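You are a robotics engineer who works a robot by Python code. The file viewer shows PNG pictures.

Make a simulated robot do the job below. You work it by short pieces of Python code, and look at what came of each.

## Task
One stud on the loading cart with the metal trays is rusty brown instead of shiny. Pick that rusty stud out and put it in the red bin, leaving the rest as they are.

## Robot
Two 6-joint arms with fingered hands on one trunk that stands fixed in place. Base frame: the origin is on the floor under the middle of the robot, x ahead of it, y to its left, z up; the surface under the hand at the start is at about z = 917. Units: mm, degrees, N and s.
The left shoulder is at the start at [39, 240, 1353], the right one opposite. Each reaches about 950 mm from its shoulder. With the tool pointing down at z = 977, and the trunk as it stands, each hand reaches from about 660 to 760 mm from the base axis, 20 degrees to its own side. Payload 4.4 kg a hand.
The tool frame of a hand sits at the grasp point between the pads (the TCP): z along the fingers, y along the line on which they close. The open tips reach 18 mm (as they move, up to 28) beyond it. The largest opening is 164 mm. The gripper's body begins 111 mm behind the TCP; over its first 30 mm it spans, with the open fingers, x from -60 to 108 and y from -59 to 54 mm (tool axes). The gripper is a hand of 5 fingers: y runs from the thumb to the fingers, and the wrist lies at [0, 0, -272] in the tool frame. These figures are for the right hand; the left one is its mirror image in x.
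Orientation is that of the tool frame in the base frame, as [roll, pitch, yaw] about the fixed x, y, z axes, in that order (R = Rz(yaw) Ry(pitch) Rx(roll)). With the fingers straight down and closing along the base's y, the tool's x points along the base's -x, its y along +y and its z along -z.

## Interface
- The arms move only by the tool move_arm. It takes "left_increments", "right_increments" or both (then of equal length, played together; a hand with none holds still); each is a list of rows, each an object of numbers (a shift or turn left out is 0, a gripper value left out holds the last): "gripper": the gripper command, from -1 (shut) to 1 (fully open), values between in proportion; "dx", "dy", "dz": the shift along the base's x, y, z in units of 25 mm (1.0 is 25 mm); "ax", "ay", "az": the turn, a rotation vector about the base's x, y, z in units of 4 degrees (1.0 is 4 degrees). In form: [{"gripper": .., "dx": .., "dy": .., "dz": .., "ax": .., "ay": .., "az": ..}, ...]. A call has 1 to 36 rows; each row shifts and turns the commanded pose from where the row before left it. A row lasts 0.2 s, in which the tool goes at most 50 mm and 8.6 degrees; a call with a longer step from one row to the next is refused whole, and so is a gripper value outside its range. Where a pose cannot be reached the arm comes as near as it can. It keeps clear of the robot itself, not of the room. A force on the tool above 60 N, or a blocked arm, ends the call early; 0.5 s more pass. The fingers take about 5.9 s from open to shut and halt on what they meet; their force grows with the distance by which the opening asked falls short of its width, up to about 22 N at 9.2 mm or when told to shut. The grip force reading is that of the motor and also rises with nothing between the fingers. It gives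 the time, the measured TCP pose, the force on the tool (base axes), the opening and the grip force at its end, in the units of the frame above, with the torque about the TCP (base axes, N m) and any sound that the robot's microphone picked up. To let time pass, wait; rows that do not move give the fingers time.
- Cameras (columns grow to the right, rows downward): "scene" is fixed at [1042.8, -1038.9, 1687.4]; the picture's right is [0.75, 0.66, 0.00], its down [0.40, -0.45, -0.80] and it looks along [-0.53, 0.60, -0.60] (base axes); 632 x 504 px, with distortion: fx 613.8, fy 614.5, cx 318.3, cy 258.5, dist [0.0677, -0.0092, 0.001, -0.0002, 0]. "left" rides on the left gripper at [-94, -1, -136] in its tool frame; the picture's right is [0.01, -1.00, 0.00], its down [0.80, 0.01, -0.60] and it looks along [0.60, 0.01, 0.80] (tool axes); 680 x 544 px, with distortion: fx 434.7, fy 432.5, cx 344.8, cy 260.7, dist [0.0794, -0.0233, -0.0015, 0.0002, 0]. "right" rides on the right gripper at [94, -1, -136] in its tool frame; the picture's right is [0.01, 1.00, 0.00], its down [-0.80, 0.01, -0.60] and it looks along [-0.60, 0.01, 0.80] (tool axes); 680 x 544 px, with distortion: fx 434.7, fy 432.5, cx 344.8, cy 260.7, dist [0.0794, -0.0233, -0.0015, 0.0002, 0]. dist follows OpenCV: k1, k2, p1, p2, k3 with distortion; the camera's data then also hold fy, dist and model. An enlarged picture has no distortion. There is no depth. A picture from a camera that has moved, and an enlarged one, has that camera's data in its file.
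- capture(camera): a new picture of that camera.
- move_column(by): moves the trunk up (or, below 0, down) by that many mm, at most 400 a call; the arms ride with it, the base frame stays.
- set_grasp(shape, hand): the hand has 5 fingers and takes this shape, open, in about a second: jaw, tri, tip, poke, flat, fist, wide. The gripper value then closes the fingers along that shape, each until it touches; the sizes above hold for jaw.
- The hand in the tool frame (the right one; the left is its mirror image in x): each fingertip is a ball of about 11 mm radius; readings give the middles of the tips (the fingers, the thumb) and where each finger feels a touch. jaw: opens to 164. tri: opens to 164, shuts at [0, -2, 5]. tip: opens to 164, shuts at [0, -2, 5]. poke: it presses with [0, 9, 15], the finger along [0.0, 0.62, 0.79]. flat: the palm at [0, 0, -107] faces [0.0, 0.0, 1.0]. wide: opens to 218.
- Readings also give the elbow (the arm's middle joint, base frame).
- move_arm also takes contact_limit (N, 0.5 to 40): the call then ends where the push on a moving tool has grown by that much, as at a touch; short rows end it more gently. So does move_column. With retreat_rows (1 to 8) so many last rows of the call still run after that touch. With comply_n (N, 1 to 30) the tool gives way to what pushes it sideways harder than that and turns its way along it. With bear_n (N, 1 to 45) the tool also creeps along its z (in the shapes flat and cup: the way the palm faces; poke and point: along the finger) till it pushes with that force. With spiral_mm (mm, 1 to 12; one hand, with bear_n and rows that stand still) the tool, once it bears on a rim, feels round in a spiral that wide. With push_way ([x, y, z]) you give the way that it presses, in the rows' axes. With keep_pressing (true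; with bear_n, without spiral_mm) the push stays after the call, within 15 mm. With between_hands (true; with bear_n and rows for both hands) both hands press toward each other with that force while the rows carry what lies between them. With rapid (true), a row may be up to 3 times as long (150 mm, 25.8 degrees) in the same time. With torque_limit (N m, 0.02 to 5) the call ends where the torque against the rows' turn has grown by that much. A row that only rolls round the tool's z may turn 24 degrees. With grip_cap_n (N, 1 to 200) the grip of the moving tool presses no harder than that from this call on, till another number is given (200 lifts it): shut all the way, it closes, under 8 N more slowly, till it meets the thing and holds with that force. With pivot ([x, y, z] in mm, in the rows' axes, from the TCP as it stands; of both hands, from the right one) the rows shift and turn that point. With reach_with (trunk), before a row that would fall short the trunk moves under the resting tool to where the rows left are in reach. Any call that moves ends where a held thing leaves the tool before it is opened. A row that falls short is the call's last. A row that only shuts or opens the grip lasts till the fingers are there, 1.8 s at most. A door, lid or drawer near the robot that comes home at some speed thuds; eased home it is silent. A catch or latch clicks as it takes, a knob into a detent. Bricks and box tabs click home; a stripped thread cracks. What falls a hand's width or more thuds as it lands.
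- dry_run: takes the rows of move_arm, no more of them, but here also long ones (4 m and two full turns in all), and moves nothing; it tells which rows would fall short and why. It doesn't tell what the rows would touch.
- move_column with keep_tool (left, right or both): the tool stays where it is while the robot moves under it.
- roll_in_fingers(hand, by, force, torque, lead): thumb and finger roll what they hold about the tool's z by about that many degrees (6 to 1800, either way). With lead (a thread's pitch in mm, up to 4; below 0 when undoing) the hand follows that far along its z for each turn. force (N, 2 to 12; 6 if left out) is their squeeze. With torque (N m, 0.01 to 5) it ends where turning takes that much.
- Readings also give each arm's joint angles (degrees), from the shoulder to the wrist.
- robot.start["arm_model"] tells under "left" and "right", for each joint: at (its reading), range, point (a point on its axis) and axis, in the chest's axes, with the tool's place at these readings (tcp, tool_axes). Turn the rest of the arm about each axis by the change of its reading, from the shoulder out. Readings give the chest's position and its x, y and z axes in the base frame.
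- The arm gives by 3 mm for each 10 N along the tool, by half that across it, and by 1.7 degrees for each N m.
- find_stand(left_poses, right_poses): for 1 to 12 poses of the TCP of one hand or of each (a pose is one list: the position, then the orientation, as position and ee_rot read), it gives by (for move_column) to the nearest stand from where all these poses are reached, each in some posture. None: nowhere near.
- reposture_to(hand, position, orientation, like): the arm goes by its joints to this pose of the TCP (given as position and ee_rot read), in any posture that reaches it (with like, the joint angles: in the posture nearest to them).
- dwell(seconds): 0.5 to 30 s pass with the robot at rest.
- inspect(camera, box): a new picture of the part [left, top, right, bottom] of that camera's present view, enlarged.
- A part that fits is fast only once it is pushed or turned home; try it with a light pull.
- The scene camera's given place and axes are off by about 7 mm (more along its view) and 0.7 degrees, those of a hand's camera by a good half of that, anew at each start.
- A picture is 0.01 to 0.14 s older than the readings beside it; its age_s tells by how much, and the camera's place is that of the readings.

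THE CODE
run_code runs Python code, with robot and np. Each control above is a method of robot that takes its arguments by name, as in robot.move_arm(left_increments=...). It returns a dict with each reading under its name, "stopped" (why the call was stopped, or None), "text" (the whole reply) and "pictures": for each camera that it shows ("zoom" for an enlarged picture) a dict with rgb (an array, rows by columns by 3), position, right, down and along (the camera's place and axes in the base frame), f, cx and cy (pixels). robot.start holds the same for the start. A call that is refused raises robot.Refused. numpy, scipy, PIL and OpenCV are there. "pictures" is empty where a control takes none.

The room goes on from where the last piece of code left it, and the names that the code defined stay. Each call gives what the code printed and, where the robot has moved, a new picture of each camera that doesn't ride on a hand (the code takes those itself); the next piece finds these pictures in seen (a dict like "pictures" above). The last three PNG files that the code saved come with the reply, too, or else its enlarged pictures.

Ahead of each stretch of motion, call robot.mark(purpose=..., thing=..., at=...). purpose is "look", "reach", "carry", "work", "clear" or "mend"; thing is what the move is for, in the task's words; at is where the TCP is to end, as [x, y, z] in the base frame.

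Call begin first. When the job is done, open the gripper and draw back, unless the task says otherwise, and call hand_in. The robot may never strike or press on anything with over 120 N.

Request:
begin()

```text
The code runs in /workdir/runs/start0.
t: 0.0
left_position: [652.5, 241.6, 1003.3]
left_ee_rot: [180.0, 0.0, -179.8]
left_force: [-0.1, -0.1, -0.2]
left_wrist_torque: [0.02, -0.02, 0.01]
left_width: 164.0
left_gripper_force: 0.0
left_shape: jaw
left_fingertips: [[-43.1, 93.2, 6.2], [-13.7, 93.1, 6.1], [14.4, 93.5, 6.1], [42.4, 93.2, 5.7], [1.0, -96.6, 3.3]]
left_joint angles: [53.4, 15.3, 0.0, 63.1, 17.7, -114.3, 99.3]
left_elbow: [339.4, 285.2, 1167.0]
right_position: [355.1, -397.4, 1256.8]
right_ee_rot: [-179.9, 0.0, -179.8]
right_force: [-0.8, -0.8, -0.3]
right_wrist_torque: [0.01, 0.02, -0.03]
right_width: 163.9
right_gripper_force: 0.0
right_shape: jaw
right_fingertips: [[42.9, 92.5, 7.0], [14.0, 93.6, 7.1], [-14.3, 93.2, 6.8], [-42.8, 92.8, 6.4], [0.0, -96.1, 3.3]]
right_joint angles: [5.4, 134.7, 0.0, 118.1, -47.3, 74.9, 111.9]
right_elbow: [38.8, -493.5, 1598.0]
trunk travel left (down, up): [-597.0, 145.0]
chest position: [9.6, -1.4, 1344.0]
chest axes: [[0.9999, 0.0002, -0.0106], [-0.0002, 1.0, 0.0014], [0.0106, -0.0014, 0.9999]]
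at 0 s; pictures: scene
```

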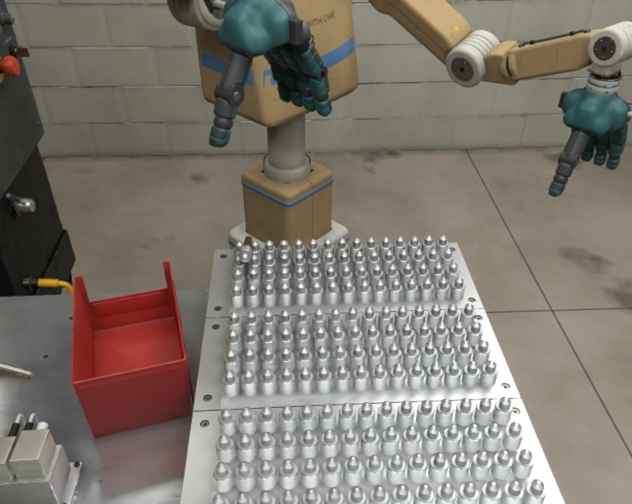

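```python
from PIL import Image
print(robot.start.keys())
print(robot.start['text'])
print(robot.start['arm_model'])
r=robot.inspect(camera='scene',box=[205,220,305,300])
z=r['pictures']['zoom']; print({k:v for k,v in z.items() if k!='rgb'}, z['rgb'].shape)
Image.fromarray(z['rgb']).save('z1.png')
for c in ['left','right']:
    r=robot.capture(camera=c); p=r['pictures'][c]; Image.fromarray(p['rgb']).save(c+'.png'); print({k:v for k,v in p.items() if k!='rgb'})
```

```text
dict_keys(['stopped', 'text', 't', 'left_position', 'left_ee_rot', 'left_force', 'left_wrist_torque', 'left_width', 'left_gripper_force', 'left_shape', 'left_fingertips', 'left_joint angles', 'left_elbow', 'right_position', 'right_ee_rot', 'right_force', 'right_wrist_torque', 'right_width', 'right_gripper_force', 'right_shape', 'right_fingertips', 'right_joint angles', 'right_elbow', 'trunk travel left (down, up)', 'chest position', 'chest axes', 'pictures', 'arm_model'])
t: 0.0
left_position: [652.5, 241.6, 1003.3]
left_ee_rot: [180.0, 0.0, -179.8]
left_force: [-0.1, -0.1, -0.2]
left_wrist_torque: [0.02, -0.02, 0.01]
left_width: 164.0
left_gripper_force: 0.0
left_shape: jaw
left_fingertips: [[-43.1, 93.2, 6.2], [-13.7, 93.1, 6.1], [14.4, 93.5, 6.1], [42.4, 93.2, 5.7], [1.0, -96.6, 3.3]]
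left_joint angles: [53.4, 15.3, 0.0, 63.1, 17.7, -114.3, 99.3]
left_elbow: [339.4, 285.2, 1167.0]
right_position: [355.1, -397.4, 1256.8]
right_ee_rot: [-179.9, 0.0, -179.8]
right_force: [-0.8, -0.8, -0.3]
right_wrist_torque: [0.01, 0.02, -0.03]
right_width: 163.9
right_gripper_force: 0.0
right_shape: jaw
right_fingertips: [[42.9, 92.5, 7.0], [14.0, 93.6, 7.1], [-14.3, 93.2, 6.8], [-42.8, 92.8, 6.4], [0.0, -96.1, 3.3]]
right_joint angles: [5.4, 134.7, 0.0, 118.1, -47.3, 74.9, 111.9]
right_elbow: [38.8, -493.5, 1598.0]
trunk travel left (down, up): [-597.0, 145.0]
chest position: [9.6, -1.4, 1344.0]
chest axes: [[0.9999, 0.0002, -0.0106], [-0.0002, 1.0, 0.0014], [0.0106, -0.0014, 0.9999]]
{'left': {'at': [53.37, 15.25, 0.0, 63.07, 17.66, -114.34, 99.3], 'range': [[-66.0, 170.0], [-23.0, 147.0], [0.0, 0.0], [2.0, 144.0], [-164.0, 164.0], [-115.0, 115.0], [-172.0, 172.0]], 'point': [[12.1, 172.3, 0.9], [29.1, 241.8, 9.1], [114.6, 257.0, -51.9], [332.2, 285.1, -170.5], [439.3, 277.1, -152.6], [637.4, 244.8, -57.9], [638.3, 244.7, -112.9]], 'axis': [[0.0017, -0.9558, -0.2942], [0.5921, -0.2361, 0.7705], [0.0, 0.0, 0.0], [-0.0255, -0.9611, -0.2749], [-0.8927, 0.1457, -0.4265], [-0.1608, -0.987, -0.0005], [-0.0156, 0.0021, 0.9999]], 'slides': [False, False, False, False, False, False, False], 'tcp': [641.7, 244.2, -329.9], 'tool_axes': [[-0.9999, -0.0008, -0.0156], [-0.0008, 1.0, -0.0021], [0.0156, -0.0021, -0.9999]]}, 'right': {'at': [5.41, 134.66, 0.0, 118.15, -47.34, 74.92, 111.89], 'range': [[-66.0, 170.0], [-23.0, 147.0], [0.0, 0.0], [2.0, 144.0], [-164.0, 164.0], [-115.0, 115.0], [-172.0, 172.0]], 'point': [[12.1, -168.5, 1.4], [14.1, -240.5, 1.6], [9.1, -315.9, 76.0], [28.0, -491.0, 252.6], [135.1, -472.3, 247.4], [334.8, -392.4, 192.7], [335.7, -392.6, 137.7]], 'axis':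 [[-0.0017, -0.9549, 0.2969], [-0.995, -0.028, -0.0959], [0.0, 0.0, 0.0], [-0.0878, 0.7028, 0.706], [0.8998, 0.3601, -0.2465], [-0.3738, 0.9275, -0.0098], [0.0168, -0.0038, -0.9999]], 'slides': [False, False, False, False, False, False, False], 'tcp': [339.4, -393.4, -79.3], 'tool_axes': [[-0.9999, -0.0012, -0.0167], [-0.0011, 1.0, -0.0038], [0.0168, -0.0038, -0.9999]]}}
{'position': array([ 1042.8, -1038.9,  1687.4]), 'right': array([0.7475, 0.6642, 0.    ]), 'down': array([ 0.3993, -0.4494, -0.7991]), 'along': array([-0.5308,  0.5974, -0.6012]), 'f': 3874.5, 'cx': 714.5, 'cy': 242.8, 'age_s': 0.047} (504, 632, 3)
{'position': array([ 748. ,  240.2, 1138.7]), 'right': array([-0.0104, -0.9999,  0.0015]), 'down': array([-0.7995,  0.0093,  0.6005]), 'along': array([-0.6005,  0.0052, -0.7996]), 'f': 434.7, 'cx': 344.8, 'cy': 260.7, 'fy': 432.5, 'dist': array([ 0.0794, -0.0233, -0.0015,  0.0002,  0.    ]), 'model': 'radial', 'age_s': 0.056}
{'position': array([ 261.4, -398.2, 1392.4]), 'right': array([-1.470e-02,  9.999e-01, -8.000e-04]), 'down': array([0.8014, 0.0123, 0.598 ]), 'along': array([ 0.598 ,  0.0081, -0.8015]), 'f': 434.7, 'cx': 344.8, 'cy': 260.7, 'fy': 432.5, 'dist': array([ 0.0794, -0.0233, -0.0015,  0.0002,  0.    ]), 'model': 'radial', 'age_s': 0.021}
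at 0 s; pictures: z1.png, left.png, right.png
```

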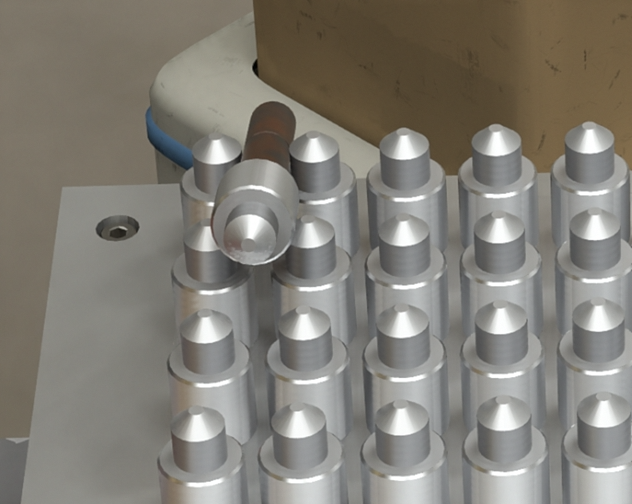

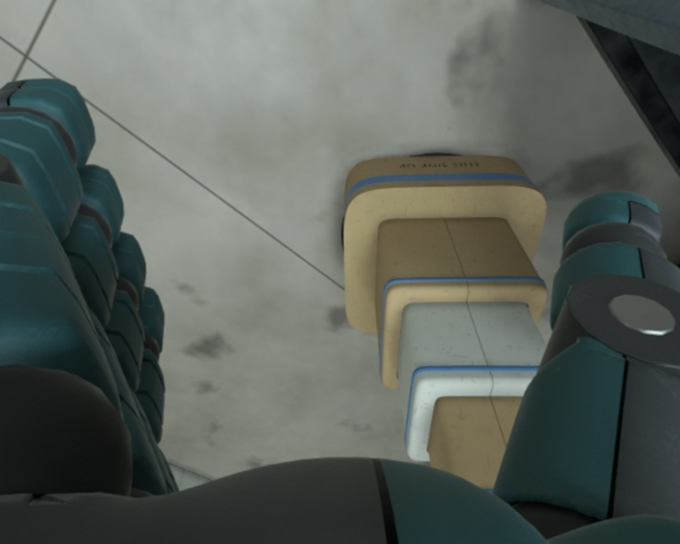

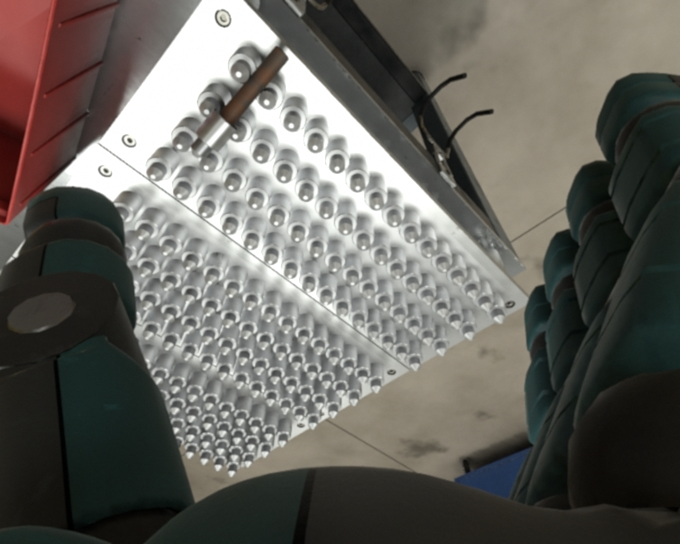

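```python
def show(cam,box,name):
    r=robot.inspect(camera=cam,box=box); z=r['pictures']['zoom']; Image.fromarray(z['rgb']).save(name); print(name,{k:v for k,v in z.items() if k!='rgb'}, z['rgb'].shape); return z
zr=show('right',[170,35,320,155+0],'zr.png')
zr=show('right',[165,40,315,160],'zr.png')
zs=show('scene',[210,225,285,285],'zs.png')
zall=show('scene',[180,220,535,504],'zall.png')
```

```text
zr.png {'position': array([ 261.4, -398.2, 1392.4]), 'right': array([-1.470e-02,  9.999e-01, -8.000e-04]), 'down': array([0.8014, 0.0123, 0.598 ]), 'along': array([ 0.598 ,  0.0081, -0.8015]), 'f': 2002.2, 'cx': 792.0, 'cy': 1024.2, 'age_s': 0.021} (545, 680, 3)
zr.png {'position': array([ 261.4, -398.2, 1392.4]), 'right': array([-1.470e-02,  9.999e-01, -8.000e-04]), 'down': array([0.8014, 0.0123, 0.598 ]), 'along': array([ 0.598 ,  0.0081, -0.8015]), 'f': 2002.2, 'cx': 814.6, 'cy': 1001.8, 'age_s': 0.021} (545, 680, 3)
zs.png {'position': array([ 1042.8, -1038.9,  1687.4]), 'right': array([0.7475, 0.6642, 0.    ]), 'down': array([ 0.3993, -0.4494, -0.7991]), 'along': array([-0.5308,  0.5974, -0.6012]), 'f': 5166.0, 'cx': 910.8, 'cy': 281.2, 'age_s': 0.047} (504, 632, 3)
zall.png {'position': array([ 1042.8, -1038.9,  1687.4]), 'right': array([0.7475, 0.6642, 0.    ]), 'down': array([ 0.3993, -0.4494, -0.7991]), 'along': array([-0.5308,  0.5974, -0.6012]), 'f': 1099.7, 'cx': 246.7, 'cy': 69.4, 'age_s': 0.047} (504, 632, 3)
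at 0 s; pictures: zr.png, zs.png, zall.png
```

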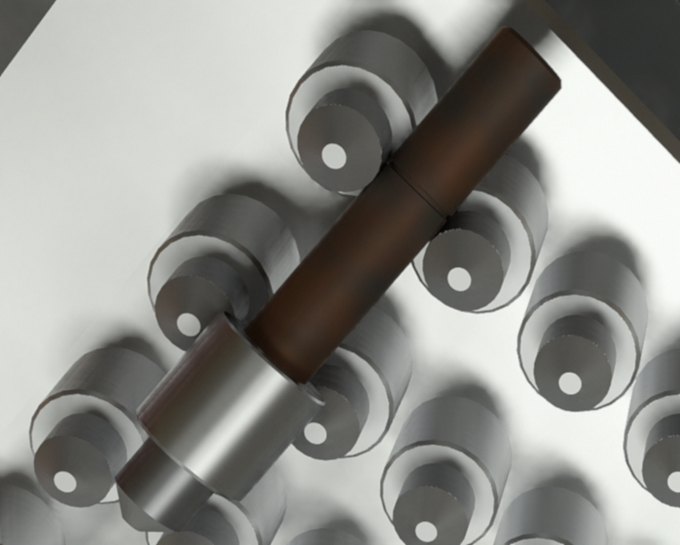

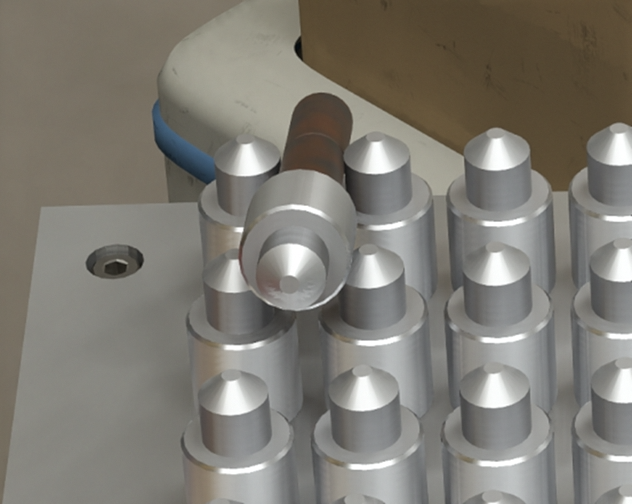

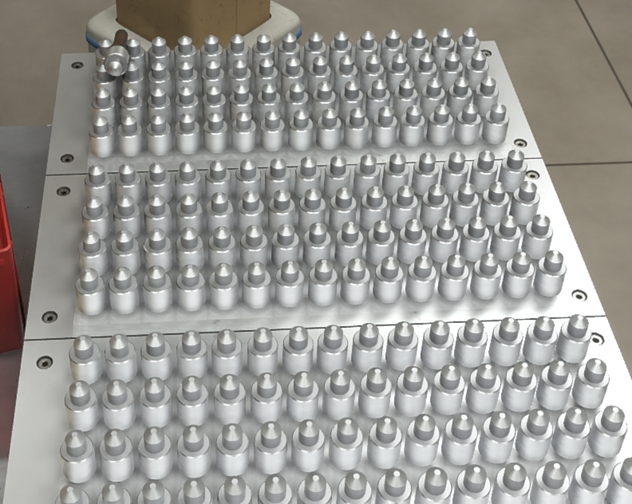

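```python
import cv2
def ray(p,uv):
    if 'dist' in p:
        K=np.array([[p['f'],0,p['cx']],[0,p['fy'],p['cy']],[0,0,1]])
        x,y=cv2.undistortPoints(np.array([[uv]],float),K,np.array(p['dist']))[0,0]
    else:
        x,y=(uv[0]-p['cx'])/p['f'],(uv[1]-p['cy'])/p['f']
    d=np.array(p['along'])+x*np.array(p['right'])+y*np.array(p['down'])
    return np.array(p['position'],float),d/np.linalg.norm(d)
def tri(*obs):
    A=np.zeros((3,3));b=np.zeros(3);R=[ray(p,uv) for p,uv in obs]
    for o,d in R:
        M=np.eye(3)-np.outer(d,d);A+=M;b+=M@o
    X=np.linalg.solve(A,b)
    return X,[round(float(np.linalg.norm(np.cross(X-o,d))),1) for o,d in R]
def onz(p,uv,z):
    o,d=ray(p,uv);return o+d*(z-o[2])/d[2]
def proj(p,X):
    v=np.array(X,float)-p['position'];x=v@p['right']/(v@p['along']);y=v@p['down']/(v@p['along'])
    if 'dist' in p:
        k1,k2,p1,p2,k3=p['dist'];r2=x*x+y*y;s=1+k1*r2+k2*r2*r2
        x,y=x*s+2*p1*x*y+p2*(r2+2*x*x),y*s+p1*(r2+2*y*y)+2*p2*x*y
        return np.array([p['cx']+p['f']*x,p['cy']+p['fy']*y])
    return np.array([p['cx']+p['f']*x,p['cy']+p['f']*y])
np.set_printoptions(precision=1,suppress=True)
pairs={'11':((334,156),(246,138)),'12':((459,279),(375,136)),'13':((570,383),(496,132)),'21':((188,325),(233,253)),'22':((315,433),(366,248)),'23':((426,531),(496,247)),'31':((65,482),(231,375)),'tip':((135,522),(289,283)),'end':((535,56),(321,120))}
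for k,(a,b) in pairs.items(): print(k,*tri((zr,a),(zs,b)))
S0=robot.capture(camera='scene')['pictures']['scene']; R0=robot.capture(camera='right')['pictures']['right']
print('screw',*tri((R0,(223,17)),(S0,(223.5,256))))
print('screw',*tri((R0,(129,140)),(S0,(217.5,308))))
print('screw',*tri((R0,(105,171)),(S0,(216,327))))
print('screw',*tri((R0,(510,304)),(S0,(452,249))))
zb=show('scene',[0,245,260,453],'zb.png')
zb2=show('right',[0,0,300,240],'zb2.png')
```

```text
11 [ 346.9 -471.1 1057.7] [3.1, 3.1]
12 [ 366.3 -452.7 1057.3] [3.6, 3.6]
13 [ 383.9 -435.1 1056.9] [4.1, 4.1]
21 [ 374.2 -499.3 1056.8] [2.9, 2.9]
22 [ 392.9 -480.4 1056.5] [3.3, 3.3]
23 [ 411.6 -462.6 1055.6] [4.1, 4.1]
31 [ 402.6 -526.1 1055.5] [2.9, 2.9]
tip [ 403.7 -510.1 1069.8] [3.0, 3.0]
end [ 335.3 -440.3 1040.6] [3.2, 3.2]
screw [ 317.1 -485.7 1019.4] [2.8, 2.8]
screw [ 414.  -583.9 1015.9] [2.5, 2.5]
screw [ 445.1 -614.5 1014.5] [2.8, 2.8]
screw [ 613.6 -192.4 1011.7] [8.3, 8.3]
zb.png {'position': array([ 1042.8, -1038.9,  1687.4]), 'right': array([0.7, 0.7, 0. ]), 'down': array([ 0.4, -0.4, -0.8]), 'along': array([-0.5,  0.6, -0.6]), 'f': 1501.4, 'cx': 769.3, 'cy': 32.8, 'age_s': 0.047} (504, 632, 3)
zb2.png {'position': array([ 261.4, -398.2, 1392.4]), 'right': array([-0.,  1., -0.]), 'down': array([0.8, 0. , 0.6]), 'along': array([ 0.6,  0. , -0.8]), 'f': 1007.3, 'cx': 775.3, 'cy': 590.7, 'age_s': 0.021} (545, 680, 3)
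at 0 s; pictures: zb.png, zb2.png
```

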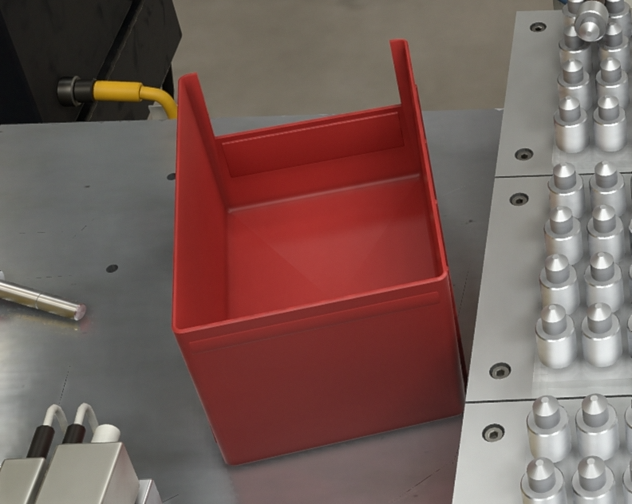

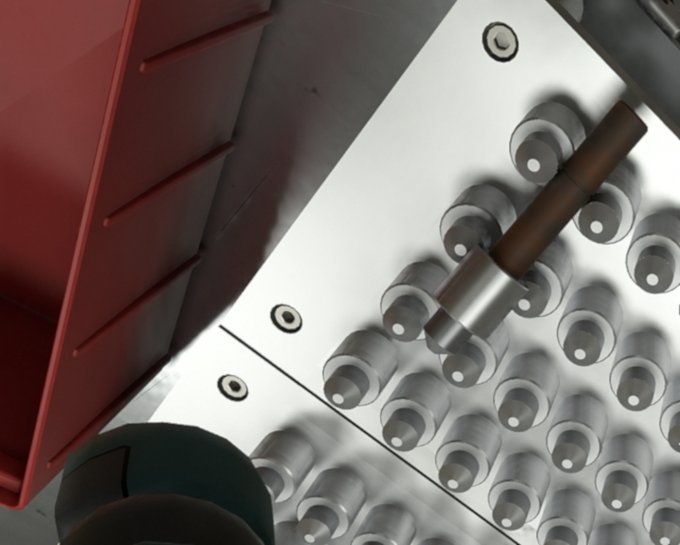

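```python
zs2=show('scene',[385,225,485,305],'zs2.png')
zr2=show('right',[385,250,535,370],'zr2.png')
zs3=show('scene',[195,260,295,340],'zs3.png')
```

```text
zs2.png {'position': array([ 1042.8, -1038.9,  1687.4]), 'right': array([0.7, 0.7, 0. ]), 'down': array([ 0.4, -0.4, -0.8]), 'along': array([-0.5,  0.6, -0.6]), 'f': 3878.5, 'cx': -418.7, 'cy': 211.1, 'age_s': 0.047} (504, 632, 3)
zr2.png {'position': array([ 261.4, -398.2, 1392.4]), 'right': array([-0.,  1., -0.]), 'down': array([0.8, 0. , 0.6]), 'along': array([ 0.6,  0. , -0.8]), 'f': 1973.4, 'cx': -176.6, 'cy': 48.7, 'age_s': 0.021} (545, 680, 3)
zs3.png {'position': array([ 1042.8, -1038.9,  1687.4]), 'right': array([0.7, 0.7, 0. ]), 'down': array([ 0.4, -0.4, -0.8]), 'along': array([-0.5,  0.6, -0.6]), 'f': 3878.5, 'cx': 777.7, 'cy': -9.4, 'age_s': 0.047} (504, 632, 3)
at 0 s; pictures: zs2.png, zr2.png, zs3.png
```

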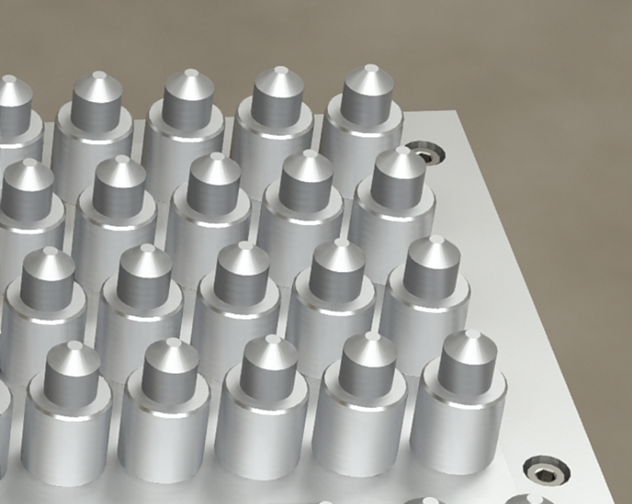

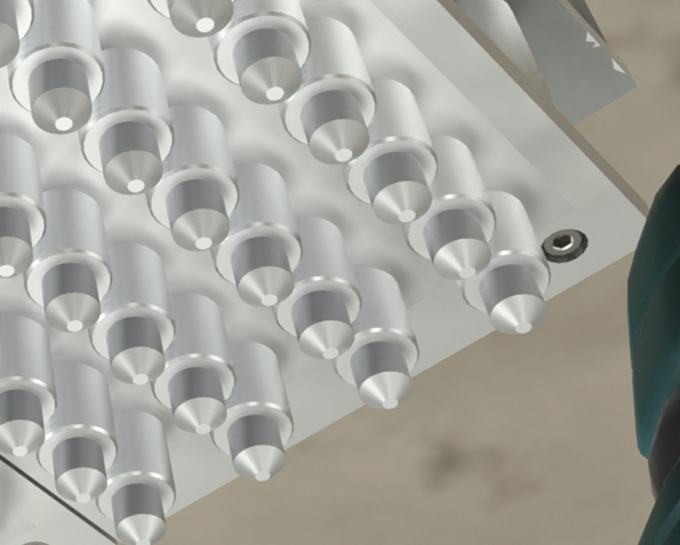

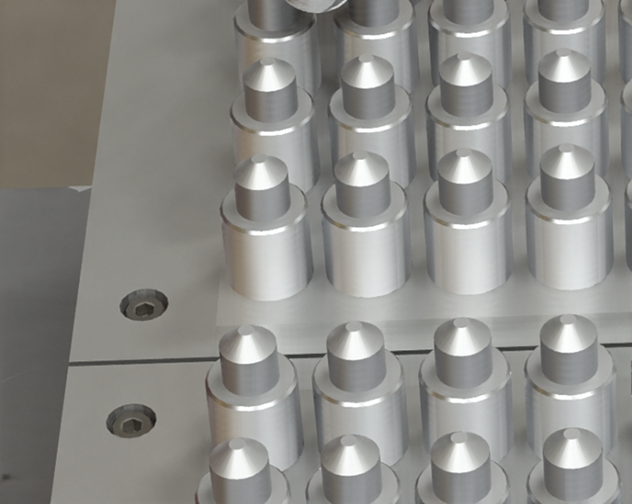

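```python
from scipy.spatial.transform import Rotation as Rot
from scipy.optimize import least_squares
np.set_printoptions(precision=2,suppress=True)
for p in (zs,zs2,zs3,zb,S0,zall): p['cam']='s'
for p in (zr,zr2,zb2,R0): p['cam']='r'
tips={k:[(zr,a),(zs,b)] for k,(a,b) in pairs.items() if k[0].isdigit()}
for k,a,b in [('1_15',(523,327),(372,68)),('1_14',(467,272),(281,70)),('1_13',(407,215),(191,72)),('1_12',(344,155),(99,75)),('1_11',(275,93),(9,78)),
 ('2_15',(390,403),(404,150)),('2_14',(331,353),(310,154)),('2_13',(269,299),(217,156)),('2_12',(204,243),(123,159)),('2_11',(136,186),(29,162)),
 ('3_15',(262,476),(436,239)),('3_14',(203,428),(341,242)),('3_13',(139,379),(246,245)),('3_12',(75,325),(148,247)),('3_11',(6,270),(50,250)),
 ('4_14',(83,497),(373,336)),('4_13',(20,450),(273,339))]:
    tips[k]=[(zr2,a),(zs2,b)]
for k,a,b in [('41',(338,400),(260,158)),('42',(396,443),(360,155)),('43',(452,484),(463,152)),('44',(508,524),(567,148)),('32',(457,372),(364,58)),('33',(513,421),(463,56)),('34',(568,463),(564,51))]:
    tips[k]=[(zb2,a),(zs3,b)]
scr={'s1':[(zb2,(500.5,41)),(zs,(115,262))],'s2':[(zb2,(286,317.5)),(zs3,(144,305))],'s3':[(zb2,(233,387)),(zs3,(131,421))],'s4':[(zr2,(565,246)),(zs2,(424,155))]}
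def corr(p,c):
    q=dict(p);B=np.array([p['right'],p['down'],p['along']]).T
    q['position']=p['position']+B@c[:3];B2=B@Rot.from_rotvec(np.radians(c[3:])).as_matrix()
    q['right'],q['down'],q['along']=B2.T;return q
def BA():
    names=list(tips)+list(scr);allo={**tips,**scr}
    x0=np.r_[np.zeros(12),1056,1015,np.concatenate([tri(*allo[k])[0][:2] for k in names])]
    def res(x):
        C={'s':x[:6],'r':x[6:12]};r=[x[:6]/[4,4,7,.4,.4,.4],x[6:12]/[2.3,2.3,4,.23,.23,.23]]
        for i,k in enumerate(names):
            X=np.r_[x[14+2*i:16+2*i],x[12] if k in tips else x[13]]
            for p,uv in allo[k]: r.append((proj(corr(p,C[p['cam']]),X)-uv)/1.0)
        return np.concatenate(r)
    s=least_squares(res,x0);x=s.x
    sd=np.sqrt(np.diag(np.linalg.inv(s.jac.T@s.jac)))
    print('rms',np.sqrt(np.mean(s.fun[12:]**2)),'\n',x[:16],'\n',sd[:16])
    return {'s':x[:6],'r':x[6:12]},{k:np.r_[x[14+2*i:16+2*i],x[12] if k in tips else x[13]] for i,k in enumerate(names)}
CC,P=BA()
cc=lambda p:corr(p,CC[p['cam']])
for k in ['11','12','13','21','22','31','32','41','1_15','s1','s2']:print(k,P[k])
print('tip',tri((cc(zr),(135,522)),(cc(zs),(289,283))))
print('end',tri((cc(zr),(535,56)),(cc(zs),(321,120))))
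print('bin corner',tri((cc(zb2),(22,507)),(cc(zb),(446,276))))
```

```text
rms 0.4707110344626757 
 [  -3.28    4.62    3.81   -0.29    0.08   -0.33    1.15    1.23   -2.77
   -0.63    0.21   -0.04 1048.25 1008.87  351.56 -474.05] 
 [3.07 3.12 6.34 0.09 0.14 0.11 2.19 2.22 3.16 0.11 0.14 0.14 3.41 3.6
 2.52 2.19]
11 [ 351.56 -474.05 1048.25]
12 [ 371.2  -455.31 1048.25]
13 [ 389.   -437.33 1048.25]
21 [ 379.77 -502.98 1048.25]
22 [ 398.71 -483.61 1048.25]
31 [ 408.93 -530.26 1048.25]
32 [ 426.17 -512.07 1048.25]
41 [ 437.39 -558.69 1048.25]
1_15 [ 609.86 -216.57 1048.25]
s1 [ 321.82 -488.8  1008.87]
s2 [ 421.71 -588.86 1008.87]
tip (array([ 409.98, -514.12, 1062.48]), [0.2, 0.2])
end (array([ 339.44, -442.34, 1030.4 ]), [0.2, 0.2])
bin corner (array([ 494.91, -708.28, 1037.53]), [0.2, 0.2])
at 0 s; pictures: none, as the robot has not moved
```

```python
for k,uv in {'nr':(446,276),'nl':(177,331),'fr':(400,42),'fl':(188,76)}.items(): print(k,onz(cc(zb),uv,1037.5))
for k,uv in {'floor fl':(229,210),'floor fr':(420,176),'base nl':(227,464),'base nr':(463,413)}.items(): print(k,onz(cc(zb),uv,919))
def Rof(rpy): return Rot.from_euler('xyz',rpy,degrees=True)
def rows_to(p0,R0_,p1,R1,n,g=None,ease=True):
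    t=np.linspace(0,1,n+1); s=(3*t**2-2*t**3) if ease else t
    dv=(np.array(p1)-np.array(p0))/25; rv=(R1*R0_.inv()).as_rotvec(degrees=True)/4
    out=[]
    for d in np.diff(s):
        r=dict(dx=dv[0]*d,dy=dv[1]*d,dz=dv[2]*d,ax=rv[0]*d,ay=rv[1]*d,az=rv[2]*d)
        r={k:float(v) for k,v in r.items()}
        if g is not None:r['gripper']=float(g)
        out.append(r)
    return out
p0=np.array(robot.start['right_position']);Rs=Rof(robot.start['right_ee_rot'])
for yaw in (134.5,-45.5):
    R1=Rof([180,0,yaw])
    rows=rows_to(p0,Rs,[395,-499,1130],R1,6,ease=False)+rows_to([395,-499,1130],R1,[395,-499,1066],R1,2,ease=False)+rows_to([395,-499,1066],R1,[395,-499,1150],R1,1)+rows_to([395,-499,1150],R1,[390,-705,1150],R1,3,ease=False)+rows_to([390,-705,1150],R1,[390,-705,945],R1,4,ease=False)
    print(yaw,robot.dry_run(right_increments=rows)['text'])
robot.mark(purpose='reach',thing='rusty stud',at=[395,-499,1068])
r=robot.set_grasp(shape='tip',hand='right');print(r['text'])
R1p=robot.capture(camera='right')['pictures']['right'];Image.fromarray(R1p['rgb']).save('right.png')
```

```text
nr [ 495.08 -708.13 1037.5 ]
nl [ 416.62 -835.41 1037.5 ]
fr [ 293.89 -588.55 1037.5 ]
fl [ 217.92 -708.48 1037.5 ]
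floor fl [ 226.62 -710.87  919.  ]
floor fr [ 300.06 -595.84  919.  ]
base nl [ 419.49 -834.09  919.  ]
base nr [ 495.69 -713.8   919.  ]
134.5 right hand would fall short: row 15, 16 (row 15: joint 1 at its end (1 is at the shoulder); short by 39.0 mm and 0.0 degrees; another posture of the arm reaches the last pose; with reach_with the robot looks for a place from which the rows are in reach)
right fingertips at the last pose, as now bent (base frame): [[423.0, -609.0, 940.0], [443.0, -629.0, 940.0], [463.0, -649.0, 940.0], [483.0, -670.0, 940.0], [318.0, -771.0, 943.0]]
-45.5 right hand would fall short: row 15, 16 (row 15: joint 1 at its end (1 is at the shoulder); short by 44.0 mm and 0.0 degrees; another posture of the arm reaches the last pose; with reach_with the robot looks for a place from which the rows are in reach)
right fingertips at the last pose, as now bent (base frame): [[350.0, -800.0, 940.0], [330.0, -779.0, 940.0], [310.0, -759.0, 940.0], [290.0, -739.0, 940.0], [455.0, -637.0, 943.0]]
t: 0.9
left_position: [652.2, 241.3, 1003.4]
left_ee_rot: [179.9, -0.1, -179.9]
left_force: [1.1, 0.3, -0.5]
left_wrist_torque: [0.04, 0.03, 0.02]
left_width: 164.0
left_gripper_force: 0.1
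left_shape: jaw
left_fingertips: [[-43.1, 93.2, 6.2], [-13.7, 93.1, 6.1], [14.4, 93.5, 6.1], [42.4, 93.2, 5.7], [1.0, -96.6, 3.3]]
left_joint angles: [53.4, 15.2, 0.0, 63.1, 17.6, -114.4, 99.3]
left_elbow: [340.2, 286.2, 1172.2]
right_position: [355.6, -397.6, 1257.0]
right_ee_rot: [180.0, 0.0, -179.8]
right_force: [0.3, 0.4, -0.8]
right_wrist_torque: [0.0, -0.03, 0.02]
right_width: 163.9
right_gripper_force: 0.0
right_shape: tip
right_fingertips: [[42.9, 92.5, 7.0], [14.0, 93.6, 7.1], [-14.3, 93.2, 6.8], [-42.8, 92.8, 6.4], [0.0, -96.1, 3.3]]
right_joint angles: [5.1, 135.1, 0.0, 117.9, -47.0, 74.7, 111.5]
right_elbow: [41.7, -490.5, 1598.8]
trunk travel left (down, up): [-597.0, 145.0]
chest position: [9.6, -1.6, 1344.0]
chest axes: [[0.9999, 0.0, -0.0106], [0.0, 1.0, 0.0015], [0.0106, -0.0015, 0.9999]]
at 1 s; pictures: scene, right.png
```

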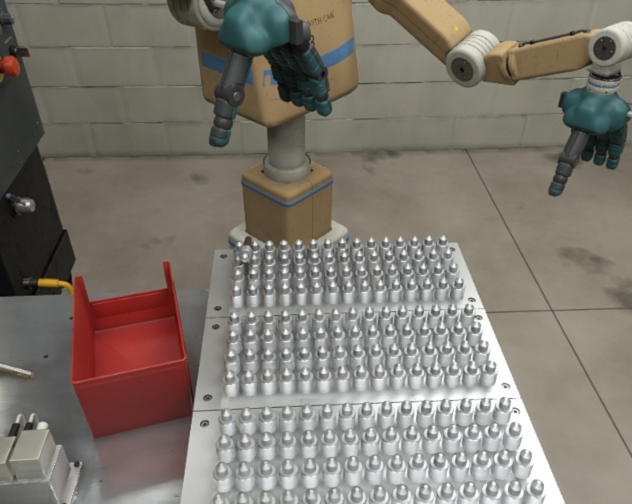

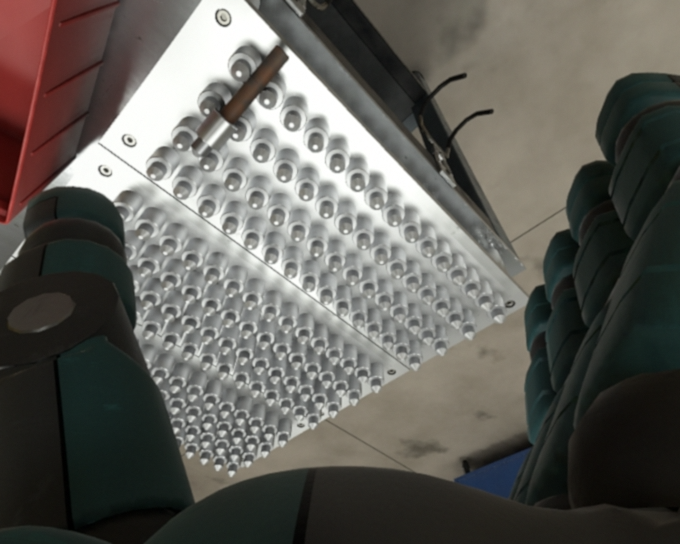

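```python
AM=robot.start['arm_model']['right']
def fk(q,chest=np.array([9.6,-1.5,1344.]),axes=np.array(robot.start['chest axes'])):
    T=np.eye(4);pts=[]
    for i in range(7):
        p=np.array(AM['point'][i]);a=np.array(AM['axis'][i])
        pts.append(T[:3,:3]@p+T[:3,3])
        if np.linalg.norm(a)<.5: continue
        Rm=Rot.from_rotvec(a/np.linalg.norm(a)*np.radians(q[i]-AM['at'][i])).as_matrix()
        M=np.eye(4);M[:3,:3]=Rm;M[:3,3]=p-Rm@p;T=T@M
    pos=T[:3,:3]@np.array(AM['tcp'])+T[:3,3];Rt=T[:3,:3]@np.array(AM['tool_axes']).T
    return chest+axes.T@pos,Rot.from_matrix(axes.T@Rt),[chest+axes.T@p for p in pts]
def ik(p,R,q0,dz=0):
    def f(q):
        a,b,_=fk(q,np.array([9.6,-1.5,1344.+dz]));return np.r_[a-p,(b*R.inv()).as_rotvec(degrees=True)*5,q[2]]
    s=least_squares(f,q0);return s.x,np.linalg.norm(s.fun),fk(s.x,np.array([9.6,-1.5,1344.+dz]))[2][3]
q0=np.array(r['right_joint angles']);print(fk(q0)[0])
np.set_printoptions(precision=1,suppress=True)
for yaw,yb in ((134.5,90),(-45.5,-90)):
    q=q0
    for p,y,dz in [([370,-440,1200],180+(yaw-180 if yaw>0 else yaw+180)/2,0),([395,-499,1130],yaw,0),([395,-499,1066],yaw,0),([380,-600,1130],(yaw+yb)/2,0),([355,-710,1100],yb,0),([355,-710,1050],yb,0),([355,-710,1000],yb,0),([355,-710,945],yb,0),([355,-710,945],yb,-120)]:
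        q,e,el=ik(np.array(p),Rof([180,0,y]),q,dz);print(p,y,q,round(e,1),el)
zh=show('scene',[170,0,370,160],'zh.png')
zh2=show('scene',[482,70,632,200],'zh2.png')
```

```text
[ 349.05 -395.1  1261.09]
[370, -440, 1200] 157.25 [ -5.9 130.9   0.  114.1 -53.6  68.8 130.3] 0.0 [  66.1 -510.3 1572.7]
[395, -499, 1130] 134.5 [-25.5 136.   -0.  104.8 -48.3  55.  139.6] 0.0 [ 115.  -495.8 1572.4]
[395, -499, 1066] 134.5 [-39.  143.1  -0.  104.6 -40.5  41.  133.9] 0.0 [ 163.8 -472.4 1568.9]
[380, -600, 1130] 112.25 [-22.2 121.3   0.   92.4 -58.2  67.3 153.1] 0.0 [  75.8 -548.9 1512.9]
[355, -710, 1100] 90 [-43.4 125.8   0.   72.6 -39.7  61.4 149.6] 0.0 [ 108.  -542.3 1507.4]
[355, -710, 1050] 90 [-57.7 132.3   0.   71.4 -25.   52.1 141.5] 0.0 [ 147.9 -528.9 1500.2]
[355, -710, 1000] 90 [-71.  138.8  -0.   68.8  -8.4  46.  131.8] 0.0 [ 187.7 -516.1 1476.7]
[355, -710, 945] 90 [-84.6 145.8  -0.   64.    9.9  43.  121.2] 0.0 [ 223.5 -503.2 1434.7]
[355, -710, 945] 90 [-53.5 130.3  -0.   71.9 -29.6  54.6 144.2] 0.0 [ 135.5 -532.9 1384.1]
[370, -440, 1200] 247.25 [ -5.9 130.9  -0.  114.1 -53.6  68.8  40.3] 0.0 [  66.1 -510.2 1572.8]
[395, -499, 1130] -45.5 [-25.5 136.1   0.  104.8 -48.2  55.  -40.5] 0.0 [ 115.1 -495.6 1572.5]
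[395, -499, 1066] -45.5 [-39.  143.1   0.  104.6 -40.4  41.  -46.2] 0.0 [ 164.  -472.3 1568.9]
[380, -600, 1130] -67.75 [-22.3 121.4   0.   92.4 -58.1  67.2 -27. ] 0.0 [  76.1 -548.6 1513.2]
[355, -710, 1100] -90 [-43.4 125.9   0.   72.5 -39.6  61.4 -30.5] 0.0 [ 108.3 -542.2 1507.5]
[355, -710, 1050] -90 [-57.7 132.3   0.   71.4 -24.9  52.1 -38.5] 0.0 [ 148.  -528.8 1500.2]
[355, -710, 1000] -90 [-71.1 138.9  -0.   68.7  -8.4  46.  -48.3] 0.0 [ 187.8 -516.1 1476.6]
[355, -710, 945] -90 [-84.6 145.8  -0.   64.   10.   43.1 -58.8] 0.0 [ 223.5 -503.2 1434.6]
[355, -710, 945] -90 [-53.5 130.4  -0.   71.9 -29.5  54.6 -35.9] 0.0 [ 135.7 -532.8 1384.1]
zh.png {'position': array([ 1042.8, -1038.9,  1687.4]), 'right': array([0.7, 0.7, 0. ]), 'down': array([ 0.4, -0.4, -0.8]), 'along': array([-0.5,  0.6, -0.6]), 'f': 1948.5, 'cx': 468.1, 'cy': 813.0, 'age_s': 0.048} (504, 632, 3)
zh2.png {'position': array([ 1042.8, -1038.9,  1687.4]), 'right': array([0.7, 0.7, 0. ]), 'down': array([ 0.4, -0.4, -0.8]), 'along': array([-0.5,  0.6, -0.6]), 'f': 2401.7, 'cx': -604.9, 'cy': 729.7, 'age_s': 0.048} (504, 632, 3)
at 1 s; pictures: zh.png, zh2.png
```

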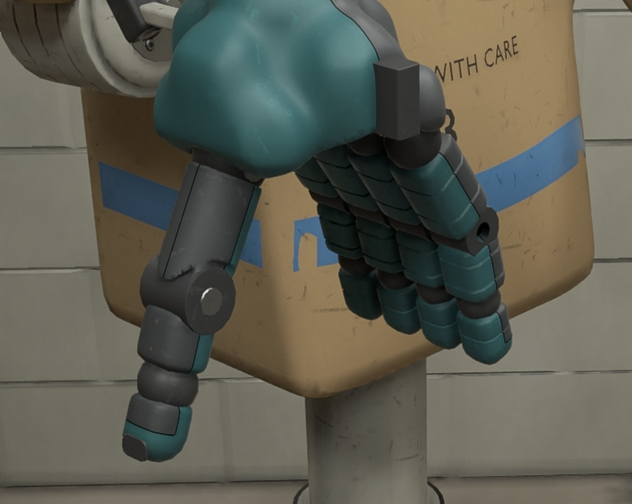

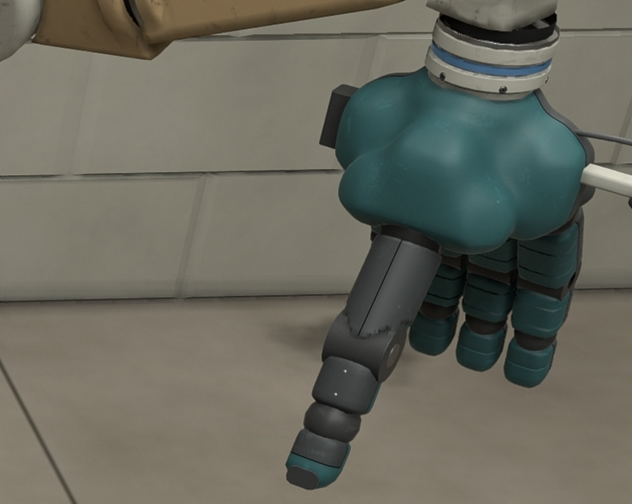

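```python
np.set_printoptions(precision=2,suppress=True)
def st(r):
    for k in ['stopped','t','right_position','right_ee_rot','right_force','right_wrist_torque','right_width','right_gripper_force','right_fingertips','right_joint angles']: print(k,r.get(k))
    for l in r['text'].split('\n'):
        if not l.startswith(('left_','t:','chest axes','right_position','right_ee','right_force','right_wrist','right_width','right_gripper','right_fingertips','right_joint','right_shape')): print('  |',l)
cmdp=np.array(r['right_position']);cmdR=Rof(r['right_ee_rot'])
tgt=np.array([395,-499,1125.]);tR=Rof([180,0,134.5])
robot.mark(purpose='reach',thing='rusty stud',at=tgt.tolist())
r=robot.move_arm(right_increments=rows_to(cmdp,cmdR,tgt,tR,20,g=-0.5));st(r)
cmdp,cmdR=tgt,tR
R2=robot.capture(camera='right')['pictures']['right'];R2['cam']='r';Image.fromarray(R2['rgb']).save('right.png')
zh=show('scene',[140,110,360,286],'zh.png')
```

```text
stopped None
t 6.0
right_position [392.6, -499.6, 1125.5]
right_ee_rot [-179.8, 0.4, 134.6]
right_force [-0.2, 0.5, 0.2]
right_wrist_torque [-0.03, 0.0, 0.02]
right_width 41.1
right_gripper_force 0.1
right_fingertips [[43.4, 31.6, 6.4], [13.5, 30.7, 6.5], [-14.5, 30.8, 6.5], [-42.7, 30.2, 6.2], [-0.1, -34.9, 3.4]]
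right_joint angles [-21.7, 132.0, 0.0, 107.6, -54.2, 57.4, 144.3]
  | right_elbow: [98.5, -510.9, 1561.0]
  | right joints allow a turn about the tool's z of: [30.0, -310.0]
  | trunk travel left (down, up): [-597.0, 145.0]
  | chest position: [8.7, -3.8, 1344.2]
zh.png {'position': array([ 1042.8, -1038.9,  1687.4]), 'right': array([0.75, 0.66, 0.  ]), 'down': array([ 0.4 , -0.45, -0.8 ]), 'along': array([-0.53,  0.6 , -0.6 ]), 'f': 1766.1, 'cx': 510.9, 'cy': 425.1, 'age_s': 0.045} (504, 632, 3)
at 6 s; pictures: scene, right.png, zh.png
```

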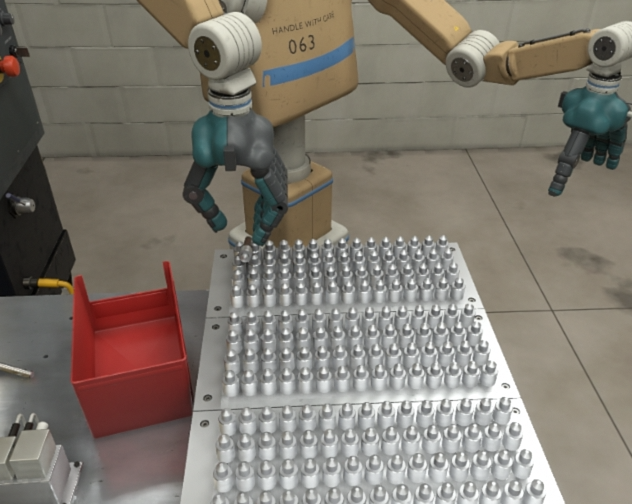

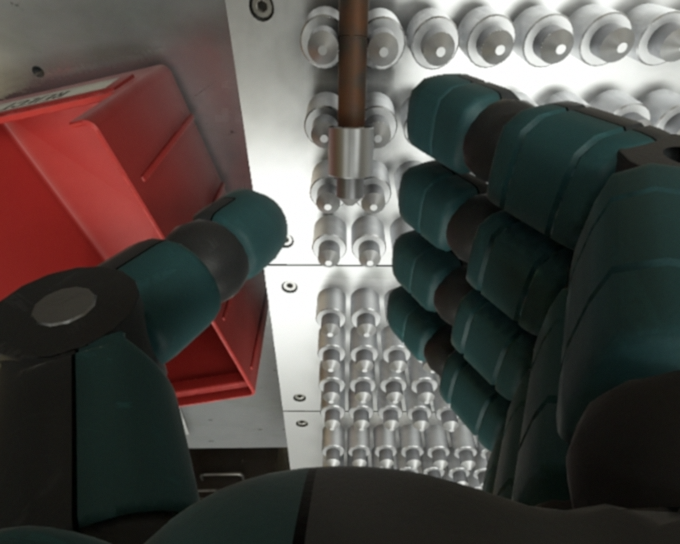

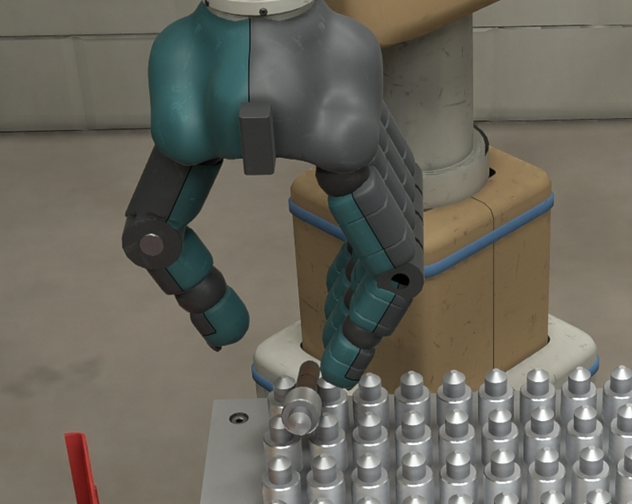

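```python
za=show('right',[265,100,435,236],'za.png');za['cam']='r'
zc=show('right',[235,0,465,184],'zc.png');zc['cam']='r'
zd=show('right',[450,0,680,184],'zd.png');zd['cam']='r'
```

```text
za.png {'position': array([ 325.3, -433.5, 1261.7]), 'right': array([ 0.7 ,  0.71, -0.  ]), 'down': array([ 0.57, -0.56,  0.6 ]), 'along': array([ 0.43, -0.43, -0.8 ]), 'f': 1744.7, 'cx': 319.2, 'cy': 642.3, 'age_s': 0.052} (545, 680, 3)
zc.png {'position': array([ 325.3, -433.5, 1261.7]), 'right': array([ 0.7 ,  0.71, -0.  ]), 'down': array([ 0.57, -0.56,  0.6 ]), 'along': array([ 0.43, -0.43, -0.8 ]), 'f': 1295.9, 'cx': 324.7, 'cy': 766.7, 'age_s': 0.052} (545, 680, 3)
zd.png {'position': array([ 325.3, -433.5, 1261.7]), 'right': array([ 0.7 ,  0.71, -0.  ]), 'down': array([ 0.57, -0.56,  0.6 ]), 'along': array([ 0.43, -0.43, -0.8 ]), 'f': 1313.9, 'cx': -301.9, 'cy': 768.3, 'age_s': 0.052} (545, 680, 3)
at 6 s; pictures: za.png, zc.png, zd.png
```

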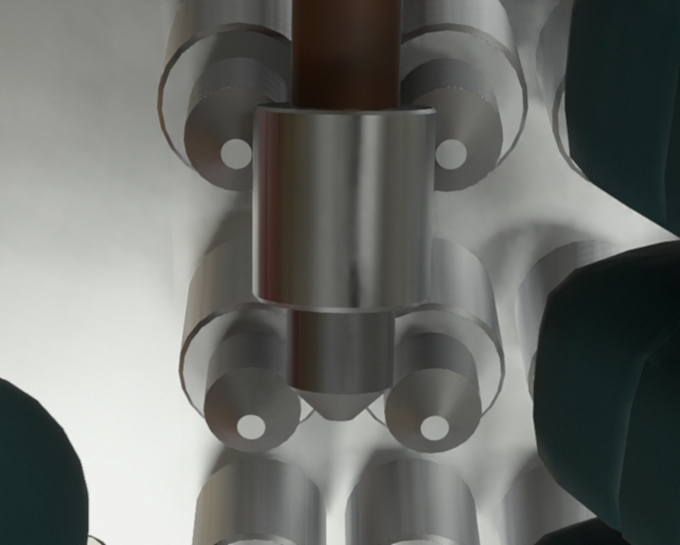

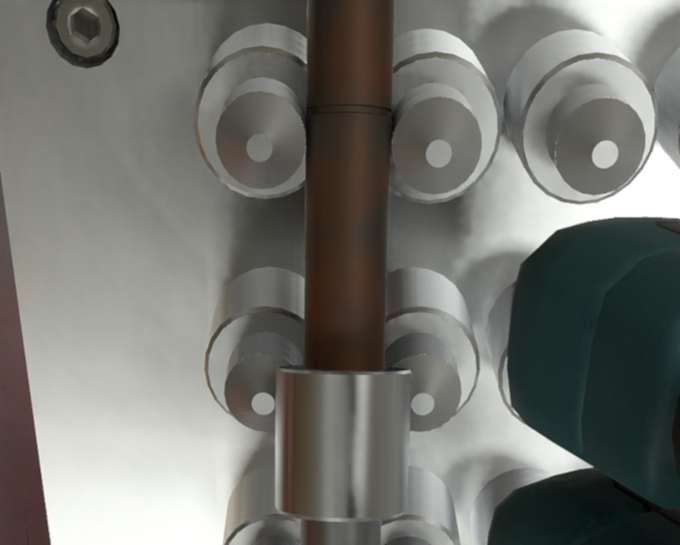

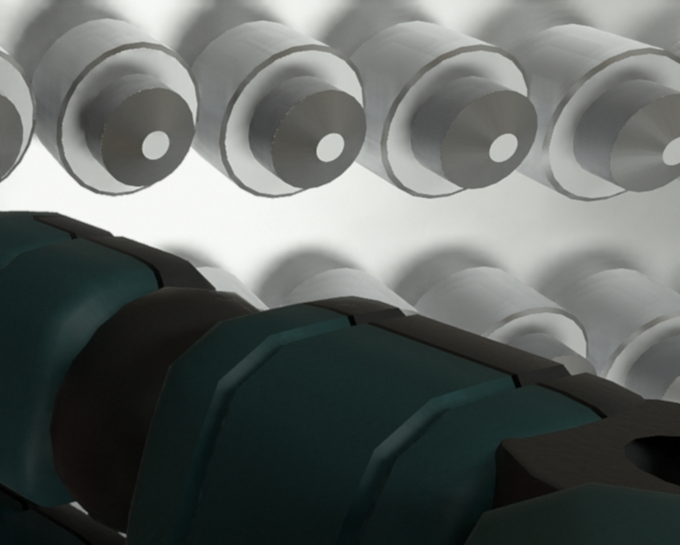

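```python
ze=show('right',[255,200,405,320],'ze.png');ze['cam']='r'
zf=show('right',[0,40,260,248],'zf.png');zf['cam']='r'
zg=show('right',[150,300,350,460],'zg.png');zg['cam']='r'
```

```text
ze.png {'position': array([ 325.3, -433.5, 1261.7]), 'right': array([ 0.7 ,  0.71, -0.  ]), 'down': array([ 0.57, -0.56,  0.6 ]), 'along': array([ 0.43, -0.43, -0.8 ]), 'f': 1968.1, 'cx': 406.5, 'cy': 275.5, 'age_s': 0.052} (545, 680, 3)
zf.png {'position': array([ 325.3, -433.5, 1261.7]), 'right': array([ 0.7 ,  0.71, -0.  ]), 'down': array([ 0.57, -0.56,  0.6 ]), 'along': array([ 0.43, -0.43, -0.8 ]), 'f': 1156.8, 'cx': 892.2, 'cy': 577.0, 'age_s': 0.052} (545, 680, 3)
zg.png {'position': array([ 325.3, -433.5, 1261.7]), 'right': array([ 0.7 ,  0.71, -0.  ]), 'down': array([ 0.57, -0.56,  0.6 ]), 'along': array([ 0.43, -0.43, -0.8 ]), 'f': 1494.4, 'cx': 661.0, 'cy': -134.4, 'age_s': 0.052} (545, 680, 3)
at 6 s; pictures: ze.png, zf.png, zg.png
```

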